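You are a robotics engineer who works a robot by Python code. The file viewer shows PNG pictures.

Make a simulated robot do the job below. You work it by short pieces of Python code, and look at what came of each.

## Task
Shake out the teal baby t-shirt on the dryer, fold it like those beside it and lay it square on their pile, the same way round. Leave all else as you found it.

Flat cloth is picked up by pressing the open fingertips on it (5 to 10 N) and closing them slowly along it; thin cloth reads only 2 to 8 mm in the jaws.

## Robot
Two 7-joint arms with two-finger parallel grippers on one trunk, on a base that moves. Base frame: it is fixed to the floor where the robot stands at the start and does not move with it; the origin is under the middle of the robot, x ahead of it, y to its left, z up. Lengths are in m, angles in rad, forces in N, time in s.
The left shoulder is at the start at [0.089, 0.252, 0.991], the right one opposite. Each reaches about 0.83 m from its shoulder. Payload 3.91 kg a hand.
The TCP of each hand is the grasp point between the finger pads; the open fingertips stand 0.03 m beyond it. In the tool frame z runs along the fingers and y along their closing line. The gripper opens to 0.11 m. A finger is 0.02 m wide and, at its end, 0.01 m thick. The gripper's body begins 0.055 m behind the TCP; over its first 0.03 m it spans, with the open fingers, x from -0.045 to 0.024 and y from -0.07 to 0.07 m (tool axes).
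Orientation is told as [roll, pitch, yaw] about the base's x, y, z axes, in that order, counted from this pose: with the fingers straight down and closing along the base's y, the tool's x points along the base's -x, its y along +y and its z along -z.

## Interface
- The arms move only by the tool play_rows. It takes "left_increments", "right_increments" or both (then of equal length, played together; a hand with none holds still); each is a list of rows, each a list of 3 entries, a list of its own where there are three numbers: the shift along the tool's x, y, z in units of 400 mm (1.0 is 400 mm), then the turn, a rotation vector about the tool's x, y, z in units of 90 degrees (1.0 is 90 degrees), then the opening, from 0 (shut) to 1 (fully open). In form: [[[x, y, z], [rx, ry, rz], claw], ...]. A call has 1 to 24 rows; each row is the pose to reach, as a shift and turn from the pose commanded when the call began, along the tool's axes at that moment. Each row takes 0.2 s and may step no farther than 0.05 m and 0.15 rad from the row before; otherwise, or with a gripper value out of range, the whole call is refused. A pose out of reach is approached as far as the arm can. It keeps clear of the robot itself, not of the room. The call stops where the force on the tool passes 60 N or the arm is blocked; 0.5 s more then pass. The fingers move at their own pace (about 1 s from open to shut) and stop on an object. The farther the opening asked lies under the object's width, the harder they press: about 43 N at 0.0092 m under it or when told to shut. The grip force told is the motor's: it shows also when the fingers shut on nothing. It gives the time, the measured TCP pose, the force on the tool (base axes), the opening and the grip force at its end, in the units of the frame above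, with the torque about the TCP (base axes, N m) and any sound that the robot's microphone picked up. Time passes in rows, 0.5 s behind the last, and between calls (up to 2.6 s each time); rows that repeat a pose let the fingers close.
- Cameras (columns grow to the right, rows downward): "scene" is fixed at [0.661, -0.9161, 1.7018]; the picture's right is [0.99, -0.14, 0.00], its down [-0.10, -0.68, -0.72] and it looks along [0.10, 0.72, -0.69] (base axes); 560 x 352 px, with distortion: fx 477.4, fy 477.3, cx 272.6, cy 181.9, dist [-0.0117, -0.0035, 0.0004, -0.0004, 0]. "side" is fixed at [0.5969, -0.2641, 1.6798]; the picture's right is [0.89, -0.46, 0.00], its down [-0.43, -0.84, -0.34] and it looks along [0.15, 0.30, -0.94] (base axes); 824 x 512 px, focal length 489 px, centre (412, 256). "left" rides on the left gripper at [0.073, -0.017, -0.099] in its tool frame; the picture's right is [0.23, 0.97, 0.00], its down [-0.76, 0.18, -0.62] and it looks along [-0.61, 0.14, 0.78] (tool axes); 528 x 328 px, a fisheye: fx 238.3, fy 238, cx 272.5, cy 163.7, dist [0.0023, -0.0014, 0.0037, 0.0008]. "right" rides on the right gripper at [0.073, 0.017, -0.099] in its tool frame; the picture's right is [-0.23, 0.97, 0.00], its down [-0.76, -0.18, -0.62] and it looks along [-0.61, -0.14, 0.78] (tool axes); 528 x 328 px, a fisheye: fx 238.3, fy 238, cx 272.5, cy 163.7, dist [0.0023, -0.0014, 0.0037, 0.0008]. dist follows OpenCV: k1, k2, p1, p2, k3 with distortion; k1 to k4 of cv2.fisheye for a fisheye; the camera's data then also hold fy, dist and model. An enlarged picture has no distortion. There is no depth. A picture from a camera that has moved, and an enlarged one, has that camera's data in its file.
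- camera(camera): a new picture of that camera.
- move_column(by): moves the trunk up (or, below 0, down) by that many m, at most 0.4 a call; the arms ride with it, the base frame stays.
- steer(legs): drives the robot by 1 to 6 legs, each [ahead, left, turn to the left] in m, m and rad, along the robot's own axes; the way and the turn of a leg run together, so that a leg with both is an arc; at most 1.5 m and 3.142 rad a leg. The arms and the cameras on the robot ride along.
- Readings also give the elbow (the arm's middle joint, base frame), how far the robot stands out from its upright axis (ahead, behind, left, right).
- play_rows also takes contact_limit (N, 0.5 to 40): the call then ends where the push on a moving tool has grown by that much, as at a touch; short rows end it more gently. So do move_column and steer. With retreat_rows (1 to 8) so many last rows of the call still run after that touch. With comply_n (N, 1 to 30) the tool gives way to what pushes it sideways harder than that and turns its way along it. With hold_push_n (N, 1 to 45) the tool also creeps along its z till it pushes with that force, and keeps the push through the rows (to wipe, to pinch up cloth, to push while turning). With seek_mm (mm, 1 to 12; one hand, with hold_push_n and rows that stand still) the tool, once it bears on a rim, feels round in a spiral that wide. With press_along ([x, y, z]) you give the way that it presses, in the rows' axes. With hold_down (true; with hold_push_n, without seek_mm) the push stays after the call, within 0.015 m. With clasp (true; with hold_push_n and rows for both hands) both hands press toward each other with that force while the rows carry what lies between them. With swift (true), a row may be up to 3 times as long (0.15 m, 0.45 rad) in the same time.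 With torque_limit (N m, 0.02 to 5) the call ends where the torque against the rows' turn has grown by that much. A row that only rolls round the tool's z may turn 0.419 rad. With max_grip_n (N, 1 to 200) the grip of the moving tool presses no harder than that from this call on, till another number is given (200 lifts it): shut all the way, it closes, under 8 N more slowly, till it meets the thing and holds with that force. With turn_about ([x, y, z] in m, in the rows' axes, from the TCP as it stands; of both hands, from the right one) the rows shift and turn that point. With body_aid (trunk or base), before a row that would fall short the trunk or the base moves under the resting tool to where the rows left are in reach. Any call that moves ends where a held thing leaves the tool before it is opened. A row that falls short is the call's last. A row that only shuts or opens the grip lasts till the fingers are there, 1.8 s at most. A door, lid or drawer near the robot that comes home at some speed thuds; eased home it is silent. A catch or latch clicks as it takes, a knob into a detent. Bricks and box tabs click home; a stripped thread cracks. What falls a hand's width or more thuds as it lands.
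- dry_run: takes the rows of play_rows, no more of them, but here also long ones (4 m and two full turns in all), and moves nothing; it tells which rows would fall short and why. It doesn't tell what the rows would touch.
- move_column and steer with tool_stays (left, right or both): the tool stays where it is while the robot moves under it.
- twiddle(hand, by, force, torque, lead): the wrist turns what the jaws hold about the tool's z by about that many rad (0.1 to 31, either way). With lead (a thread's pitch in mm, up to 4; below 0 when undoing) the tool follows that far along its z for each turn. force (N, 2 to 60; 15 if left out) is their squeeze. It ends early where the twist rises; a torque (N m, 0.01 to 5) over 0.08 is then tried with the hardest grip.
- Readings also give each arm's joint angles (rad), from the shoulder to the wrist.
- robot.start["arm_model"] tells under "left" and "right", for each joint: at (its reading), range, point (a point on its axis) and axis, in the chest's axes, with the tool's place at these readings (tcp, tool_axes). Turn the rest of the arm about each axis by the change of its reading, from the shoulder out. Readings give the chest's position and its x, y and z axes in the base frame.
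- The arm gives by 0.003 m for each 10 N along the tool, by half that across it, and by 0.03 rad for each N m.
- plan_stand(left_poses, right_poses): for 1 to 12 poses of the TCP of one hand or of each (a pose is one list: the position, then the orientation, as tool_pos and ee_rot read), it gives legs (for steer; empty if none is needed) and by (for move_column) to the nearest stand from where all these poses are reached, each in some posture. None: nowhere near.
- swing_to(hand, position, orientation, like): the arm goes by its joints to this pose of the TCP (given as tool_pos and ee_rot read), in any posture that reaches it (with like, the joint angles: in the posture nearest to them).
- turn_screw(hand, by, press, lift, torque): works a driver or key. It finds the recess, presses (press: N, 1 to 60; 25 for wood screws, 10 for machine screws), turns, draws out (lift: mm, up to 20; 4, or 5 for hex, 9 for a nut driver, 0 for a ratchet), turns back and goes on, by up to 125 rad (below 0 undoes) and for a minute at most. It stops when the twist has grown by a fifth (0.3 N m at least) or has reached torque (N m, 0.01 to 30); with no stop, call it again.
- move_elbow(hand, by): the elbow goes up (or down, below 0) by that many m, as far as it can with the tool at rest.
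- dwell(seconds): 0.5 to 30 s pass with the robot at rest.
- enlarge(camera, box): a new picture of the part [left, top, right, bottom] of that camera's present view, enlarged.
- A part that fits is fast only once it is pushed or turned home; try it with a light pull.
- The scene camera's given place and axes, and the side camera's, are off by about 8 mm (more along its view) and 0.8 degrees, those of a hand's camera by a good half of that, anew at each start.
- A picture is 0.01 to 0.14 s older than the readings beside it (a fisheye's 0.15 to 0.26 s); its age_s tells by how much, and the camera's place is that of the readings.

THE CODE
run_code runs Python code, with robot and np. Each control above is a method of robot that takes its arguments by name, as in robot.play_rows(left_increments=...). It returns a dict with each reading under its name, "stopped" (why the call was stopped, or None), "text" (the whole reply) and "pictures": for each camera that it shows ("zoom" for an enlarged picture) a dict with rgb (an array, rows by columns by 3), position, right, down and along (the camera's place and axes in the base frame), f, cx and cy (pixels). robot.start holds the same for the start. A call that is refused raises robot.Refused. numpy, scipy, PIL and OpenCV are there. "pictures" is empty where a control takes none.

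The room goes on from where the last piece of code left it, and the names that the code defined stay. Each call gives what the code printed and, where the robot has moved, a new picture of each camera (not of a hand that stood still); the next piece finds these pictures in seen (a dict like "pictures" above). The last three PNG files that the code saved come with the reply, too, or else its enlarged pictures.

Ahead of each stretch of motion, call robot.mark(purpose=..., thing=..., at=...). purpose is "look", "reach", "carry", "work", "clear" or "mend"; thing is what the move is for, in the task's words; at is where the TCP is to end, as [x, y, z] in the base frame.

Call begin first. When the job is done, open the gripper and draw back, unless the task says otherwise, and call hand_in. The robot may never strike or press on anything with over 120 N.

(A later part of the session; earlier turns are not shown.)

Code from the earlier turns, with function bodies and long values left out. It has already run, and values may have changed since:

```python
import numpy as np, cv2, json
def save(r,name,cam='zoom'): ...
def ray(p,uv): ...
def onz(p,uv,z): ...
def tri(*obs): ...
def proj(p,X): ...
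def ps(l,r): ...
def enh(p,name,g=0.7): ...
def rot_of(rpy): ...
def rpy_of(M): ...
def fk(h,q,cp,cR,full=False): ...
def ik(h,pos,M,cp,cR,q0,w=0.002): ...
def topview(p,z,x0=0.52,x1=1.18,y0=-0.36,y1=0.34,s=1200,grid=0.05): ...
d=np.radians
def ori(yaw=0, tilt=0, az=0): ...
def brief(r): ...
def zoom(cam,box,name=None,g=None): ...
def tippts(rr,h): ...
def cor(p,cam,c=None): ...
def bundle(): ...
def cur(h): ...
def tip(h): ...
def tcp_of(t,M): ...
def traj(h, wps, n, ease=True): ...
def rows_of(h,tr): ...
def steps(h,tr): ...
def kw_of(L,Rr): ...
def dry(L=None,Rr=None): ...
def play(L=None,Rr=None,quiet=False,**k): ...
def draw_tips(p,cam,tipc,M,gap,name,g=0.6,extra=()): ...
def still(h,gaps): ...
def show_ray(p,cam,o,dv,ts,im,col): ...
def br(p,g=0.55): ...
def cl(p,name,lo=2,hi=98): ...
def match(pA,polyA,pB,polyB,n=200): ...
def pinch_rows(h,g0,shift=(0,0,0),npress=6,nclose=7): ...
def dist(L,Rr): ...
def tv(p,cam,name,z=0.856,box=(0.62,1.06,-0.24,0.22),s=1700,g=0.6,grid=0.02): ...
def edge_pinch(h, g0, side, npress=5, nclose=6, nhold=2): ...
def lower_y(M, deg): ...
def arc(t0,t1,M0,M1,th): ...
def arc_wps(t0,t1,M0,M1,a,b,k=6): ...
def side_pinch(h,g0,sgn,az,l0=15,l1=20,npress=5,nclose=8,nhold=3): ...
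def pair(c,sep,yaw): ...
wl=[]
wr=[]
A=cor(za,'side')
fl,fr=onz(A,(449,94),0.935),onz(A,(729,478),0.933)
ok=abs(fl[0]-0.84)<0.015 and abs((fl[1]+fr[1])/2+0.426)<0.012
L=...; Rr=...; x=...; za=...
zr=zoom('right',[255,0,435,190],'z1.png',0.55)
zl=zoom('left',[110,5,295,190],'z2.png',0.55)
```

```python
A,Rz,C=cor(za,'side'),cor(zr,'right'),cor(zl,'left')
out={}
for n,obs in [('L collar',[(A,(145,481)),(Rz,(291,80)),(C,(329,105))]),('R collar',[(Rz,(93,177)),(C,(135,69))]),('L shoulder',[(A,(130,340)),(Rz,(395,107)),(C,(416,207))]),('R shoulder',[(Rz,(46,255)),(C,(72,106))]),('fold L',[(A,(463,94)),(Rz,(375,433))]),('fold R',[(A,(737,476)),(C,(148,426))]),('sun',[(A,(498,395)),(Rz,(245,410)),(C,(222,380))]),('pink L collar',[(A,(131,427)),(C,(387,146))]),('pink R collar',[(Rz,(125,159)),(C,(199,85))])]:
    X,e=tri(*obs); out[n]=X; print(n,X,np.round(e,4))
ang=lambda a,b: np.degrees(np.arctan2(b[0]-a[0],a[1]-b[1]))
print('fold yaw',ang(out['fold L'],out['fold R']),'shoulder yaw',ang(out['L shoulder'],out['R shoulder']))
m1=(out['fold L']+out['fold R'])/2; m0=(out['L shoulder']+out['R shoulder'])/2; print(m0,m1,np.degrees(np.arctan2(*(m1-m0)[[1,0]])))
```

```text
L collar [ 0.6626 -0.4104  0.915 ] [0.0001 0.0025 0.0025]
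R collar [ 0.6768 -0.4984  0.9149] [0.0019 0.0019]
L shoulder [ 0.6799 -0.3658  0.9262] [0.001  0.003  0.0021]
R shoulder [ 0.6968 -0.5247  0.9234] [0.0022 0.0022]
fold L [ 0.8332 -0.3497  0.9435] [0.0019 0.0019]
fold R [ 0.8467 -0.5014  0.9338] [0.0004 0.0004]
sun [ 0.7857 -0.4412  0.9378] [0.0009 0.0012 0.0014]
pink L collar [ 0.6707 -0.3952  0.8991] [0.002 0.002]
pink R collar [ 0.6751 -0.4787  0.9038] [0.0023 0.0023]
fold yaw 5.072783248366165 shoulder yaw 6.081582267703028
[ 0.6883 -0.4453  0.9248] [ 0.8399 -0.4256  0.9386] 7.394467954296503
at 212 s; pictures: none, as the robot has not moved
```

```python
for uv in [(45,265),(52,295),(66,335),(80,385),(97,425)]: print(uv,onz(Rz,uv,0.92),onz(Rz,uv,0.928))
for uv in [(65,140),(75,210),(90,290),(110,360)]: print('l',uv,onz(C,uv,0.925),onz(C,uv,0.932))
zb=zoom('scene',[225,250,345,352],'z1.png',0.55)
zr2=zoom('right',[258,30,320,150],'z2.png',0.5)
```

```text
(45, 265) [ 0.6986 -0.525   0.92  ] [ 0.6967 -0.5276  0.928 ]
(52, 295) [ 0.7102 -0.5244  0.92  ] [ 0.7078 -0.527   0.928 ]
(66, 335) [ 0.7278 -0.5215  0.92  ] [ 0.7246 -0.5242  0.928 ]
(80, 385) [ 0.7525 -0.5189  0.92  ] [ 0.7482 -0.5218  0.928 ]
(97, 425) [ 0.7763 -0.5136  0.92  ] [ 0.7709 -0.5167  0.928 ]
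l (65, 140) [ 0.7131 -0.5314  0.925 ] [ 0.71   -0.5211  0.932 ]
l (75, 210) [ 0.7424 -0.5349  0.925 ] [ 0.7381 -0.5244  0.932 ]
l (90, 290) [ 0.782 -0.537  0.925] [ 0.776  -0.5265  0.932 ]
l (110, 360) [ 0.822  -0.5337  0.925 ] [ 0.8144 -0.5233  0.932 ]
at 212 s; pictures: z1.png, z2.png
```

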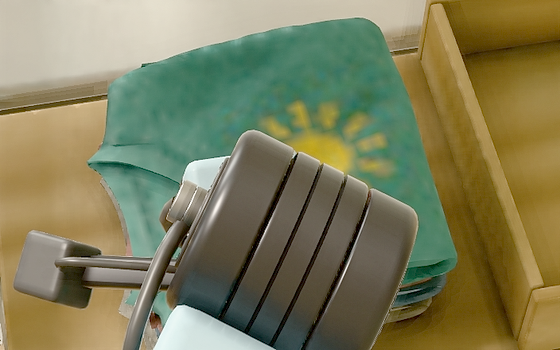

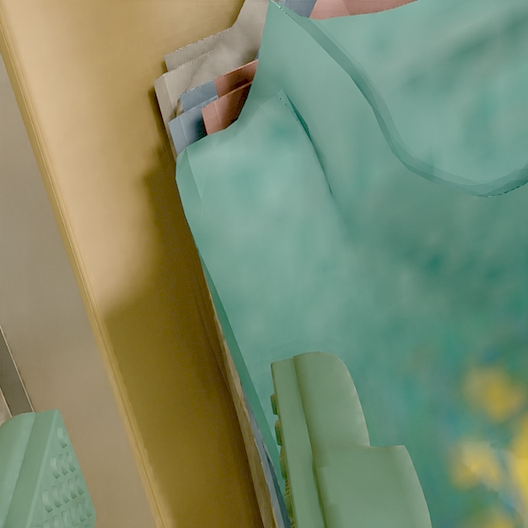

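```python
PM=ori(5,10,275)
Rr=traj('right',[(0.25,(0.722,-0.562,0.93),PM,0.03),(0.38,(0.722,-0.556,0.907),PM,0.03),(0.7,(0.720,-0.531,0.907),PM,0.03),(0.82,(0.7205,-0.546,0.912),PM,0.03),(1,(0.722,-0.556,0.972),ori(3,18,273),0.03)],15,ease=False)
x=dry(None,Rr)
if 'every row is in reach' in x['text']:
    robot.mark(purpose='work',thing='folded teal baby t-shirt (square it on the pile)',at=tcp_of((0.72,-0.531,0.907),PM).tolist())
    r=play(None,Rr)
    zr=zoom('right',[265,0,445,190],'z1.png',0.55); zl=zoom('left',[110,5,295,190],'z2.png',0.55)
    za=zoom('side',[470,380,680,512]); tv(za,'side','z3.png',z=0.928,box=(0.64,0.88,-0.54,-0.31),s=3000)
```

```text
R steps (np.float64(0.031), 0.055)
every row is in reach
stopped: None t 215.1
left tip [ 0.7091 -0.3172  0.9707] rpy [-22.2  -0.1   3. ] F [-0.5, 0.2, -0.7] gap 0.0297 grip 0.0 q [ 2.19  0.55 -1.51  2.04  1.72 -1.24  1.56]
right tip [ 0.7208 -0.5566  0.9718] rpy [18.2 -0.1  3. ] F [0.6, 0.2, -0.8] gap 0.0305 grip 0.1 q [ 1.87  1.05 -1.11  2.08 -1.34  1.6  -2.15]
["right joints allow a turn about the tool's z of: [5.236, -0.873]"]
at 215 s; pictures: scene, right, side, z1.png, z2.png, z3.png
```

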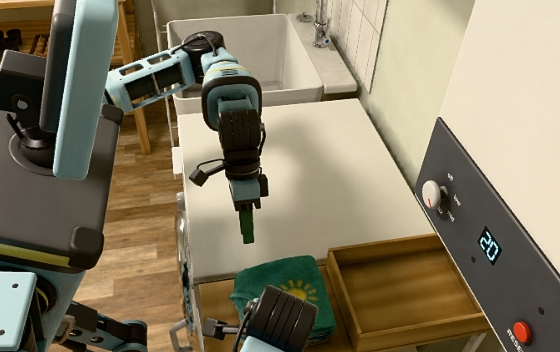

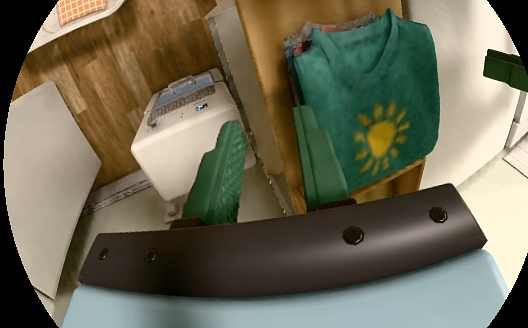

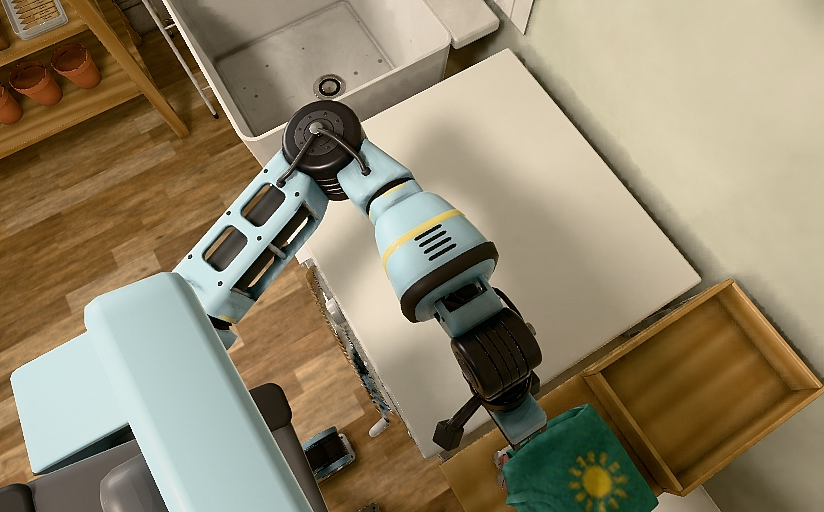

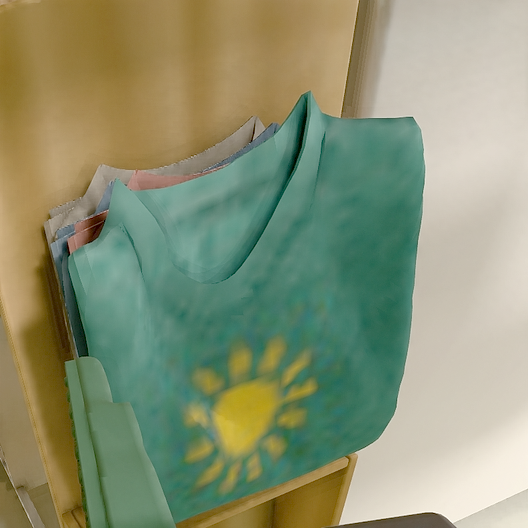

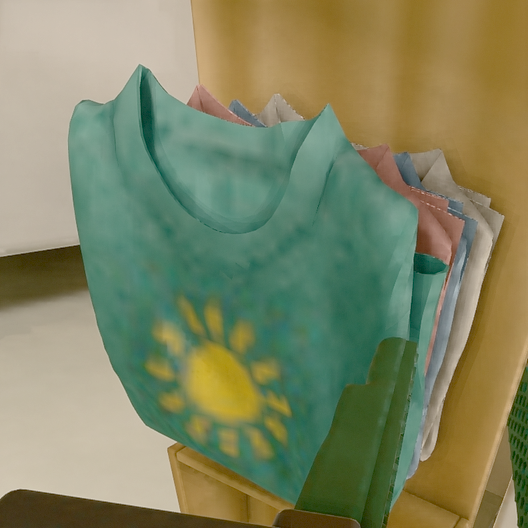

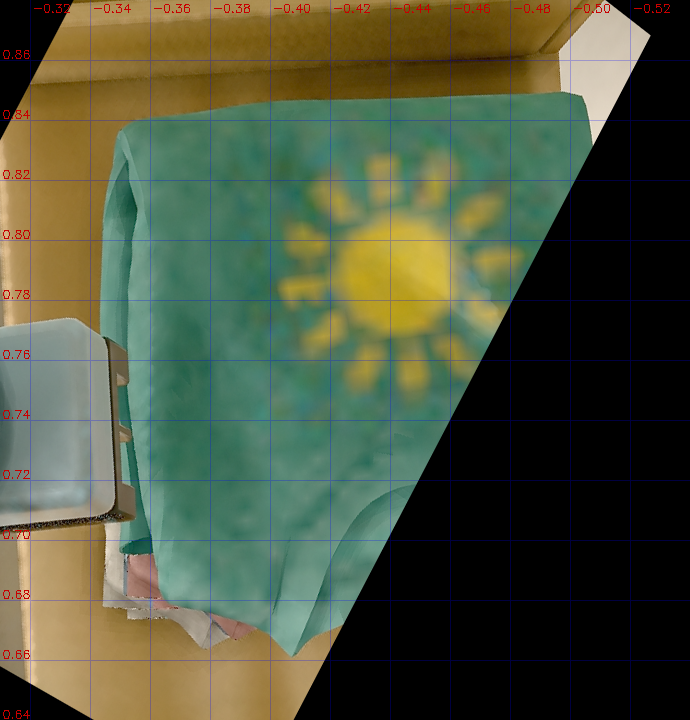

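```python
A,Rz,C=cor(za,'side'),cor(zr,'right'),cor(zl,'left')
out={}
for n,obs in [('L collar',[(Rz,(309,91)),(C,(328,103))]),('R collar',[(Rz,(117,180)),(C,(141,64))]),('L shoulder',[(Rz,(414,118)),(C,(417,207))]),('R shoulder',[(Rz,(70,256)),(C,(78,103))]),('pink R hem',[(Rz,(75,224))])]:
    if len(obs)>1:
        X,e=tri(*obs); out[n]=X; print(n,X,np.round(e,4))
    else: print(n,onz(*obs[0],0.895))
for uv in [(70,265),(76,300),(88,345)]: print(uv,onz(Rz,uv,0.922))
```

```text
L collar [ 0.662  -0.4083  0.9182] [0.0023 0.0023]
R collar [ 0.6743 -0.4914  0.9176] [0.0016 0.0016]
L shoulder [ 0.6788 -0.3637  0.9289] [0.0023 0.0023]
R shoulder [ 0.6943 -0.5169  0.926 ] [0.0018 0.0018]
pink R hem [ 0.6878 -0.5013  0.895 ]
(70, 265) [ 0.6967 -0.5161  0.922 ]
(76, 300) [ 0.7108 -0.5152  0.922 ]
(88, 345) [ 0.7318 -0.5119  0.922 ]
at 215 s; pictures: none, as the robot has not moved
```

```python
L=traj('left',[(1,(0.63,-0.20,1.04),ori(0,12,93),0.11)],8)
Rr=traj('right',[(1,(0.59,-0.65,1.03),ori(0,14,273),0.11)],8)
x=dry(L,Rr)
if 'every row is in reach' in x['text']:
    robot.mark(purpose='clear',thing='folded teal baby t-shirt',at=L[-1][0].tolist())
    r=play(L,Rr)
    zb=zoom('scene',[215,245,365,352],'z1.png',0.7); za=zoom('side',[470,380,680,512],'z2.png',0.7)
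```

```text
L steps (np.float64(0.024), 0.029)
R steps (np.float64(0.026), 0.014)
every row is in reach
stopped: None t 217.2
left tip [ 0.632  -0.1998  1.0424] rpy [-11.5  -0.6   0.2] F [-0.6, -0.4, -0.2] gap 0.1095 grip 0.0 q [ 2.4   0.81 -1.39  2.3   2.01 -1.52  1.54]
right tip [ 0.5902 -0.6486  1.0294] rpy [14.2  0.6  0.2] F [-0.5, -0.1, -0.2] gap 0.1101 grip 0.0 q [ 1.98  1.53 -0.96  2.38 -1.03  1.73 -2.19]
["left joints allow a turn about the tool's z of: [4.712, -1.571]", "right joints allow a turn about the tool's z of: [5.061, -0.698]"]
at 217 s; pictures: scene, right, left, side, z1.png, z2.png
```

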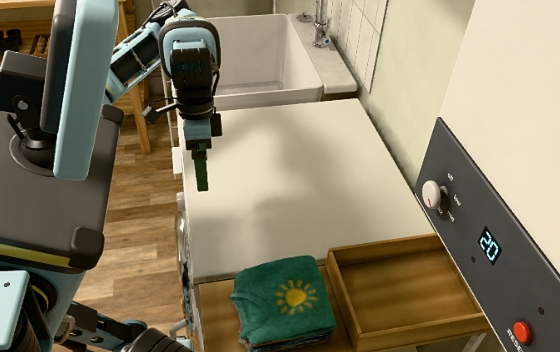

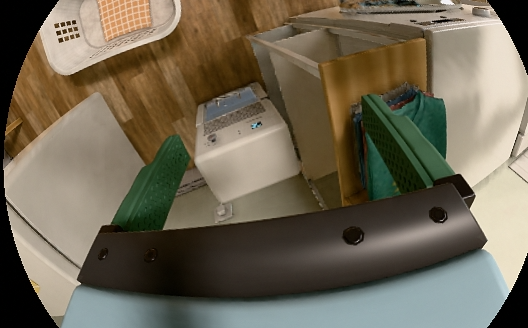

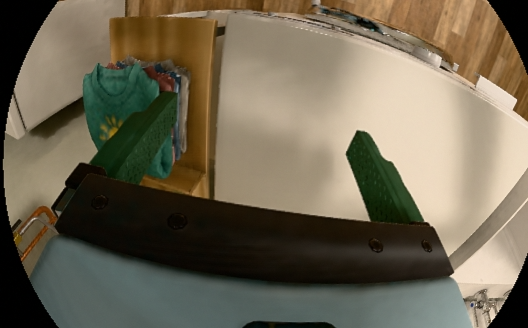

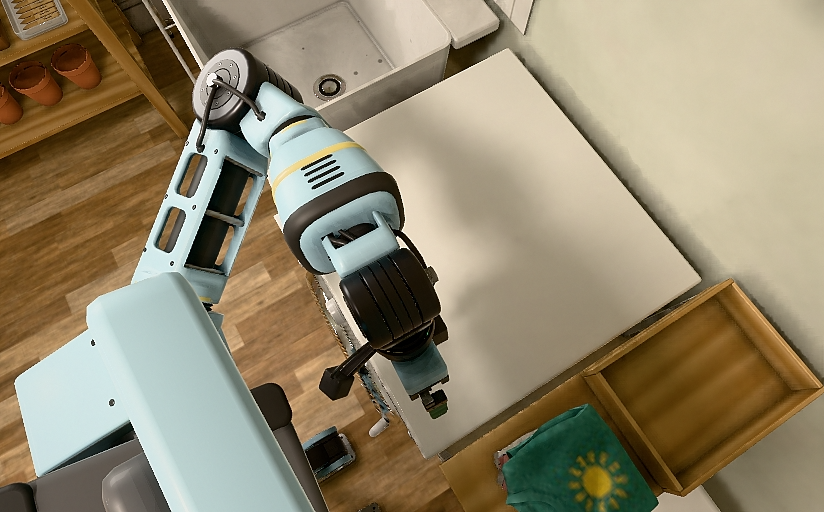

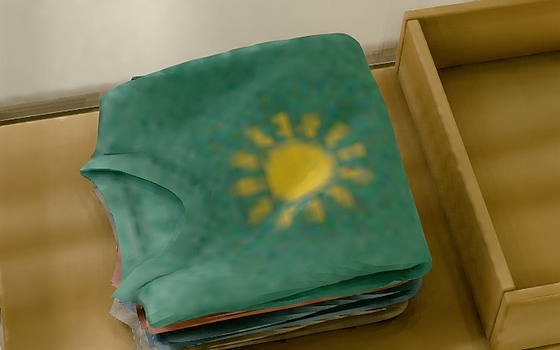

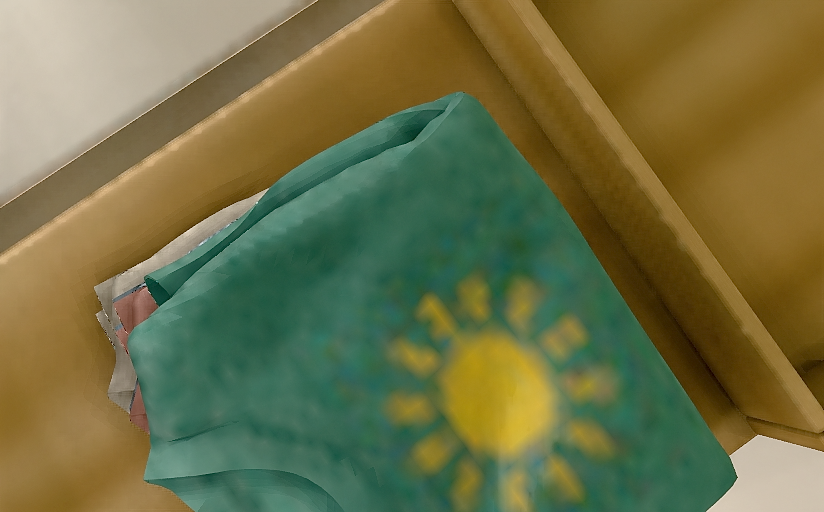

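Request:
hand_in()

```text
Handed in.
```

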